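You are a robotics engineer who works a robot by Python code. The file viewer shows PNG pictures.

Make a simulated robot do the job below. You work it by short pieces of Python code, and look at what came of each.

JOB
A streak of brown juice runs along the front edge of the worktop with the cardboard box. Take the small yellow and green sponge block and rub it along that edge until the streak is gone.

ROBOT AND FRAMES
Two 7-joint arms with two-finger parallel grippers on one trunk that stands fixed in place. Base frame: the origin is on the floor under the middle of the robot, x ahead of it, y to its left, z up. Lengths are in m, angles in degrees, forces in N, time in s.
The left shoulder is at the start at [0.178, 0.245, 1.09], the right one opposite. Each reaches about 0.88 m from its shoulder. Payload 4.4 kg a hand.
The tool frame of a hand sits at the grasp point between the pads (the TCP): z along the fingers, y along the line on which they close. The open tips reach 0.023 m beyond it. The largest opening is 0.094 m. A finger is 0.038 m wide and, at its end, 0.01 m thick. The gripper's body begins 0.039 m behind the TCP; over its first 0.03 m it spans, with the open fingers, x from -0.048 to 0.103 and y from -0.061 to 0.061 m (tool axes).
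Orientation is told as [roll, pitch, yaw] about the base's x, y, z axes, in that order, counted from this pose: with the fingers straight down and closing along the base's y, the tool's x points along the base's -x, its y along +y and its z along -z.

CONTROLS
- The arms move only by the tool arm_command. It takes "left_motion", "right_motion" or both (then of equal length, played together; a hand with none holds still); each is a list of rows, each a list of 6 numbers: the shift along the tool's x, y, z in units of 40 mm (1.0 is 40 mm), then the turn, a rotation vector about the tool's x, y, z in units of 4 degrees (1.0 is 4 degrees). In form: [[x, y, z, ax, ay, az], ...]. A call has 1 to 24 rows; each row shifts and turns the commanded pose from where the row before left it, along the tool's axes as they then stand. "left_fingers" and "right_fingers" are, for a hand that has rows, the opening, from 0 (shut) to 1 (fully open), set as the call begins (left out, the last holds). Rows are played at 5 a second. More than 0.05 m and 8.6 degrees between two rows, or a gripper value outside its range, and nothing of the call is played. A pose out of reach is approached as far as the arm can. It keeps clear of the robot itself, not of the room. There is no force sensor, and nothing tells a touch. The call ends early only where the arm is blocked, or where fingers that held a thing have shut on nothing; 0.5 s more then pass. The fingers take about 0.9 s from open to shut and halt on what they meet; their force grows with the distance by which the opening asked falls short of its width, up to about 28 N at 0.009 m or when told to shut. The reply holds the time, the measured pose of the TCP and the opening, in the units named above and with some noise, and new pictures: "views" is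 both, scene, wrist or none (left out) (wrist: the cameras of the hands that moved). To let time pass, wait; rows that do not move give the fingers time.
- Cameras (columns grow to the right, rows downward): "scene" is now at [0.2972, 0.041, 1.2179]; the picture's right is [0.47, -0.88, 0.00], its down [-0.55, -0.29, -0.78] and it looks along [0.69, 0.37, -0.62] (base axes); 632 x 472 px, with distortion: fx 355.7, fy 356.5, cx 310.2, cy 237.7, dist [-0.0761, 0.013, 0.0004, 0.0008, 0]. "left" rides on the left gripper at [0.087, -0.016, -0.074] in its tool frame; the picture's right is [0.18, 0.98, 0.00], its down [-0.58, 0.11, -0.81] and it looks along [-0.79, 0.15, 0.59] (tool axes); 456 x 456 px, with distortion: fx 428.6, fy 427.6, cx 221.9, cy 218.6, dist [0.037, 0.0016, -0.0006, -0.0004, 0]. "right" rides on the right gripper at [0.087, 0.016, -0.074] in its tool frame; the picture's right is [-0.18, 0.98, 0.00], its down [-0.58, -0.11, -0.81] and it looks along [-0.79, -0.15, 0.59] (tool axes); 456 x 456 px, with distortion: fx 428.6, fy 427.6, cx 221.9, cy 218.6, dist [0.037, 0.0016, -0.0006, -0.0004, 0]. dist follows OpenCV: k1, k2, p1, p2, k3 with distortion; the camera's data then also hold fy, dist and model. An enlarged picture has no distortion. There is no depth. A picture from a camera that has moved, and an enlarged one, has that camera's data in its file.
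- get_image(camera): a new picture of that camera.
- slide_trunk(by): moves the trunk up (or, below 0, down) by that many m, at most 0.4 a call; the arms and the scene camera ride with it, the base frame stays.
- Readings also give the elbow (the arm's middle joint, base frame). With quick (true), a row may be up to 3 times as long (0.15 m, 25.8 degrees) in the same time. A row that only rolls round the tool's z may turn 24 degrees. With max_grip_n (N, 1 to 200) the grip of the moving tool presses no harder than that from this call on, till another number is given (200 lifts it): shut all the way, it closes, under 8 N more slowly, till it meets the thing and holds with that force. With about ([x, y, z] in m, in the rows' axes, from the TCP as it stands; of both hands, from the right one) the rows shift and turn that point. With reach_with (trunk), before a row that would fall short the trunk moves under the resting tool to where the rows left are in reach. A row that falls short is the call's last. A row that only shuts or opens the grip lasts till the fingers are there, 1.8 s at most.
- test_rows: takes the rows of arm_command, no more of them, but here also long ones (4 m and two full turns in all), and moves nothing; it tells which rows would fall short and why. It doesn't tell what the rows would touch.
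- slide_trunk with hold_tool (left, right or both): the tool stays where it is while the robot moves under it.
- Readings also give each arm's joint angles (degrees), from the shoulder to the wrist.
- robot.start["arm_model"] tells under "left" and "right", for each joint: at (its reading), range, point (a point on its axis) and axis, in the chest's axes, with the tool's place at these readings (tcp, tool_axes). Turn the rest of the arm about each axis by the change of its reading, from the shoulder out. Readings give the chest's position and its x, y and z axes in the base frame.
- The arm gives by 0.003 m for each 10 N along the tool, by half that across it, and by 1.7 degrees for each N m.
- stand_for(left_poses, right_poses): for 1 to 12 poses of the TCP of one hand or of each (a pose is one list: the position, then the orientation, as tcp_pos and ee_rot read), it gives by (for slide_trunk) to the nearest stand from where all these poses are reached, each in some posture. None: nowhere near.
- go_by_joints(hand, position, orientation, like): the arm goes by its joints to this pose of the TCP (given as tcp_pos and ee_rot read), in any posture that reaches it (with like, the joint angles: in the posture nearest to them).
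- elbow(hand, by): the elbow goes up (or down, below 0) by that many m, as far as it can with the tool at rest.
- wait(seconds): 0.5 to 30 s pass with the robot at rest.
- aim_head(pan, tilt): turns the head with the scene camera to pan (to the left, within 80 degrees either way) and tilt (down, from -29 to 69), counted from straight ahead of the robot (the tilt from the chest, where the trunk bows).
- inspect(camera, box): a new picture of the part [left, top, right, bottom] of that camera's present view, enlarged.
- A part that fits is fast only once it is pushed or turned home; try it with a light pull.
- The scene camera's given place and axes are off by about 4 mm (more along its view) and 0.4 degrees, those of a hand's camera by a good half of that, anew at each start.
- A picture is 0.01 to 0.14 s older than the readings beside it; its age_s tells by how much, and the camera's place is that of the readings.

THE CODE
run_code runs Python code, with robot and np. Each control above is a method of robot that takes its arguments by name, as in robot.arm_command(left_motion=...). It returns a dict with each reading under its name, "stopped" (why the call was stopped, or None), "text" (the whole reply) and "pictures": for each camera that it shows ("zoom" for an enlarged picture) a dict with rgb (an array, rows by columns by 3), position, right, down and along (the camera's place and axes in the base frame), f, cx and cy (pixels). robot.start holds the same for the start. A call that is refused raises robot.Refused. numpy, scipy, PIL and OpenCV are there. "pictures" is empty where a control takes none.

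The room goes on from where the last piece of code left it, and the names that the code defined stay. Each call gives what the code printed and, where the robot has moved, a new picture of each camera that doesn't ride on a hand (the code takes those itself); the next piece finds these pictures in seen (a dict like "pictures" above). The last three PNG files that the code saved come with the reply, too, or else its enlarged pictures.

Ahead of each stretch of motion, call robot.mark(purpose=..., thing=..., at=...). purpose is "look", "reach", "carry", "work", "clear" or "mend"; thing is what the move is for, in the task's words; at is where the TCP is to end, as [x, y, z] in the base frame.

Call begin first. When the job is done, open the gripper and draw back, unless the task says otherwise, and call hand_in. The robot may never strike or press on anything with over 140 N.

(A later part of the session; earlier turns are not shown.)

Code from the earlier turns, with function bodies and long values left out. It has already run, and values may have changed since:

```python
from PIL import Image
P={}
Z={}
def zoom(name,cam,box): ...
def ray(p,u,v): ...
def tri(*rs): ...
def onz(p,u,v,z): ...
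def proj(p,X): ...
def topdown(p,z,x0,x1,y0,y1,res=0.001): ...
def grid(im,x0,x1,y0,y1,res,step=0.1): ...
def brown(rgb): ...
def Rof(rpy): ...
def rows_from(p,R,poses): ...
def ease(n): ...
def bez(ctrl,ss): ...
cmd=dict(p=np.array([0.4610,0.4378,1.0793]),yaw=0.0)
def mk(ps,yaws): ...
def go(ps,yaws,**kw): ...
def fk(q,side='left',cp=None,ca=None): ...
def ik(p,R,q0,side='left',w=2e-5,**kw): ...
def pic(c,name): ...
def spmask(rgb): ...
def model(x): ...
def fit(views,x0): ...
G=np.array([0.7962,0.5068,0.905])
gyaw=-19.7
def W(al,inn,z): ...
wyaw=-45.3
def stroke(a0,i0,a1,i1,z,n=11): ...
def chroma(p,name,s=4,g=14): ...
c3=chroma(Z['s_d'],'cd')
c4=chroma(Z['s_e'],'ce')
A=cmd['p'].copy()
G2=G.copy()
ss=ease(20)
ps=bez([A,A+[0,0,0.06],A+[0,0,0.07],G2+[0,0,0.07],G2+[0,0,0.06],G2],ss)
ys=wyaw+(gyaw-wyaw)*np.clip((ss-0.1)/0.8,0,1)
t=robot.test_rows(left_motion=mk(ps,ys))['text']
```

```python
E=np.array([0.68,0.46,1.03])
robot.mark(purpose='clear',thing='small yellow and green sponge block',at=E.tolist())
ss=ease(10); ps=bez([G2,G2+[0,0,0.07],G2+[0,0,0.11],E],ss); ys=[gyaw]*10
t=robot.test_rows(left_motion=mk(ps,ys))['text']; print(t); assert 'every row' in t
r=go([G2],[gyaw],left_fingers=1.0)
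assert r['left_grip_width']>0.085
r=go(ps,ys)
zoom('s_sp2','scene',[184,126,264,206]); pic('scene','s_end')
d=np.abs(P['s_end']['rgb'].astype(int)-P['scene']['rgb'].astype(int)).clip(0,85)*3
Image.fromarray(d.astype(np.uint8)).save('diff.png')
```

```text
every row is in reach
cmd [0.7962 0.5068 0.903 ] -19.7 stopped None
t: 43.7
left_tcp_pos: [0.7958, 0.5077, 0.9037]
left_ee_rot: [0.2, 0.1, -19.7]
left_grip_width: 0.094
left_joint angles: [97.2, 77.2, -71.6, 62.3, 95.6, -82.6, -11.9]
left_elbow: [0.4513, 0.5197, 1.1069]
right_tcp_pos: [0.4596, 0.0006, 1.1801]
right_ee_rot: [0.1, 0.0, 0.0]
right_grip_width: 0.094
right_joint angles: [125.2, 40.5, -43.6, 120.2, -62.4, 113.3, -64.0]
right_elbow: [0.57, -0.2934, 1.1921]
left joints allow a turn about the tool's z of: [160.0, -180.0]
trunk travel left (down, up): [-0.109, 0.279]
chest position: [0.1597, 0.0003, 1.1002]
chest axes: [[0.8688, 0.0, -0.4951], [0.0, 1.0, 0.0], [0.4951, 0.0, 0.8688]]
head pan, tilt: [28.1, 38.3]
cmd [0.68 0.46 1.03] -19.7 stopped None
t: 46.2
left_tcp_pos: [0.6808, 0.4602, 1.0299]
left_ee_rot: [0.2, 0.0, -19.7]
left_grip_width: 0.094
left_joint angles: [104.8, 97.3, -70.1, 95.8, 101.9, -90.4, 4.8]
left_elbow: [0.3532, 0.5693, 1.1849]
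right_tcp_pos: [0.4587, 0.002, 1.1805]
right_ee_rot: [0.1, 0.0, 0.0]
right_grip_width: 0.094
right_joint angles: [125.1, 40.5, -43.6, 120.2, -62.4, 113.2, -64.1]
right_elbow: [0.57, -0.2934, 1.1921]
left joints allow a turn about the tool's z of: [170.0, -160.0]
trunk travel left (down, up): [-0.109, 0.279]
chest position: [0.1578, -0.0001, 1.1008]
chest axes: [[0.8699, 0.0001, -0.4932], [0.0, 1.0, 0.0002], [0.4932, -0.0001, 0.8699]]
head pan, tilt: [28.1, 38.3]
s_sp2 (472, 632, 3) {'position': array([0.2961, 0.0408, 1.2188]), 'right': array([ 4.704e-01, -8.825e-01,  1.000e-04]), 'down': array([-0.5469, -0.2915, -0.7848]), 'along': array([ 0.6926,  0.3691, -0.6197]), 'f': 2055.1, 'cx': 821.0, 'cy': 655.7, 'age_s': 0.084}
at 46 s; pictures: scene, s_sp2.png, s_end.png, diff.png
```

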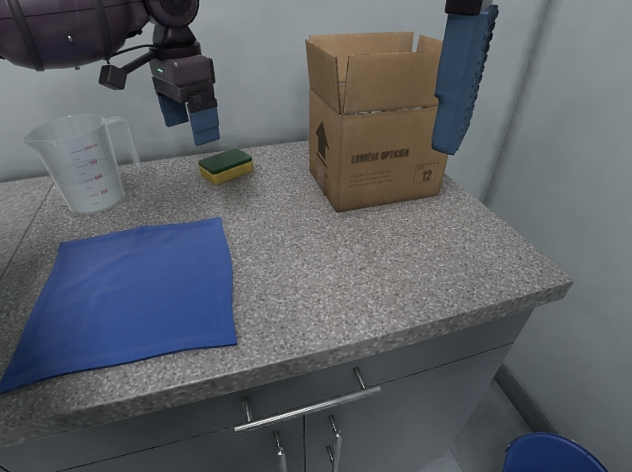

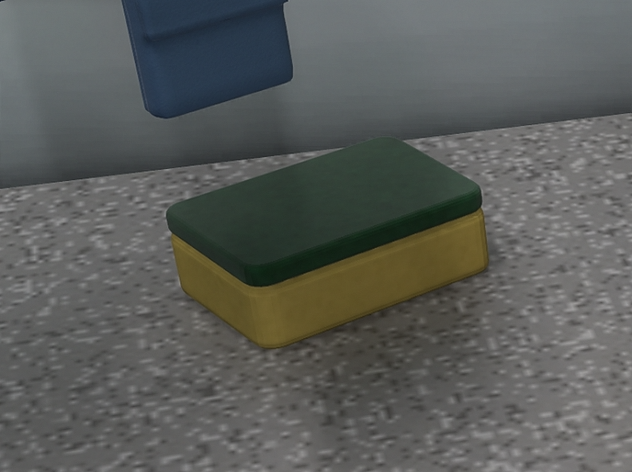

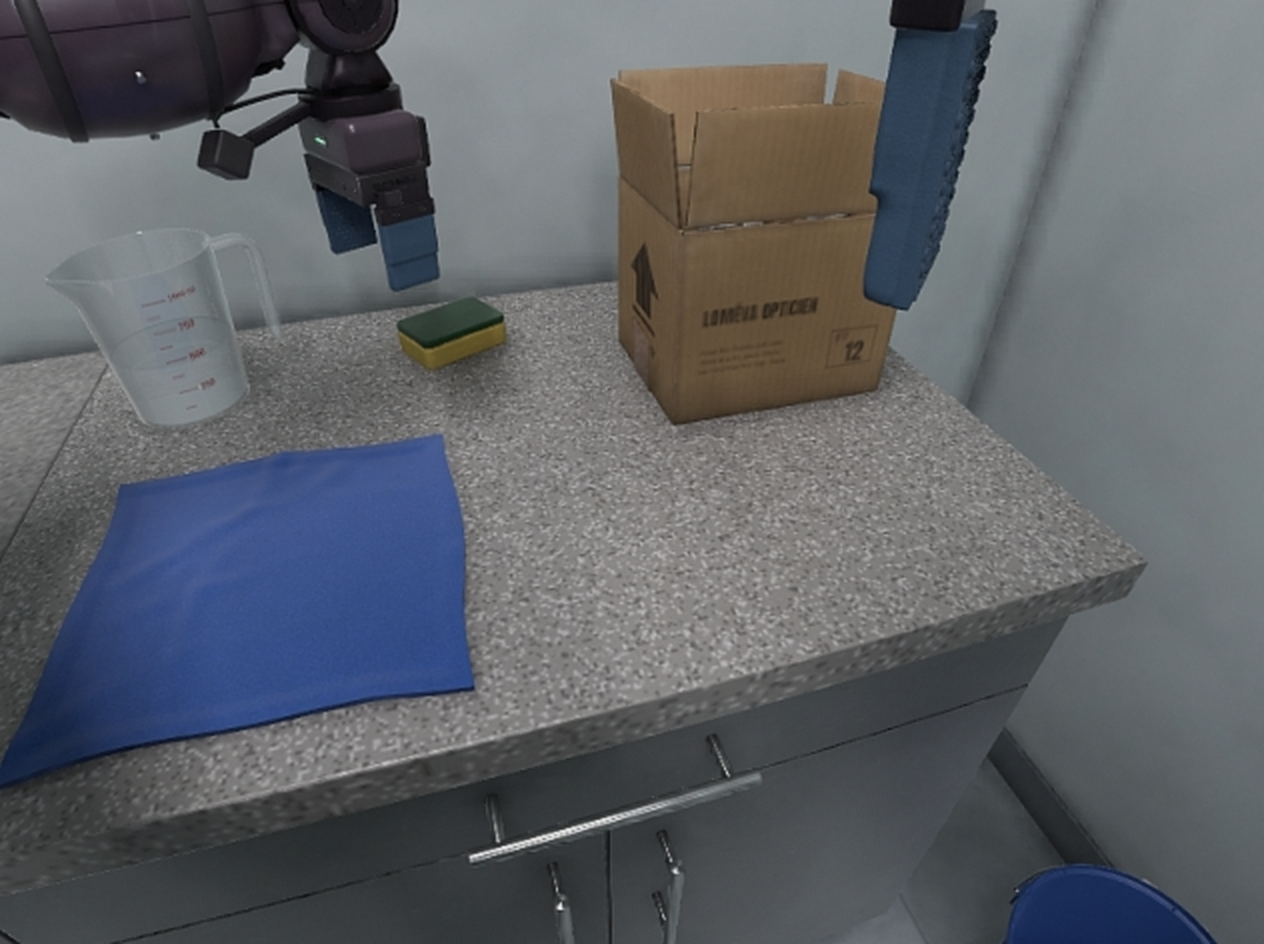

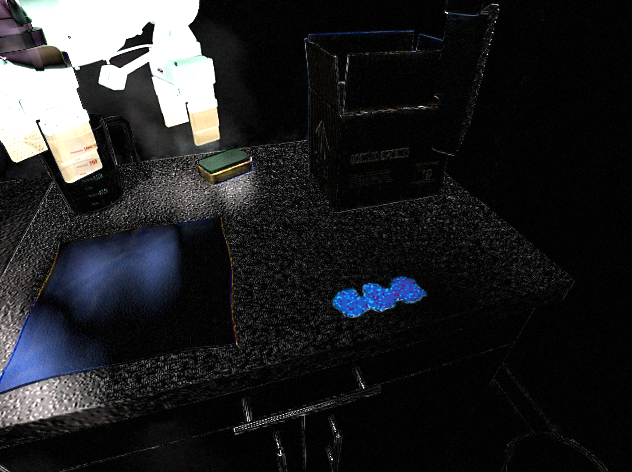

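Request:
hand_in()

```text
Handed in.
```

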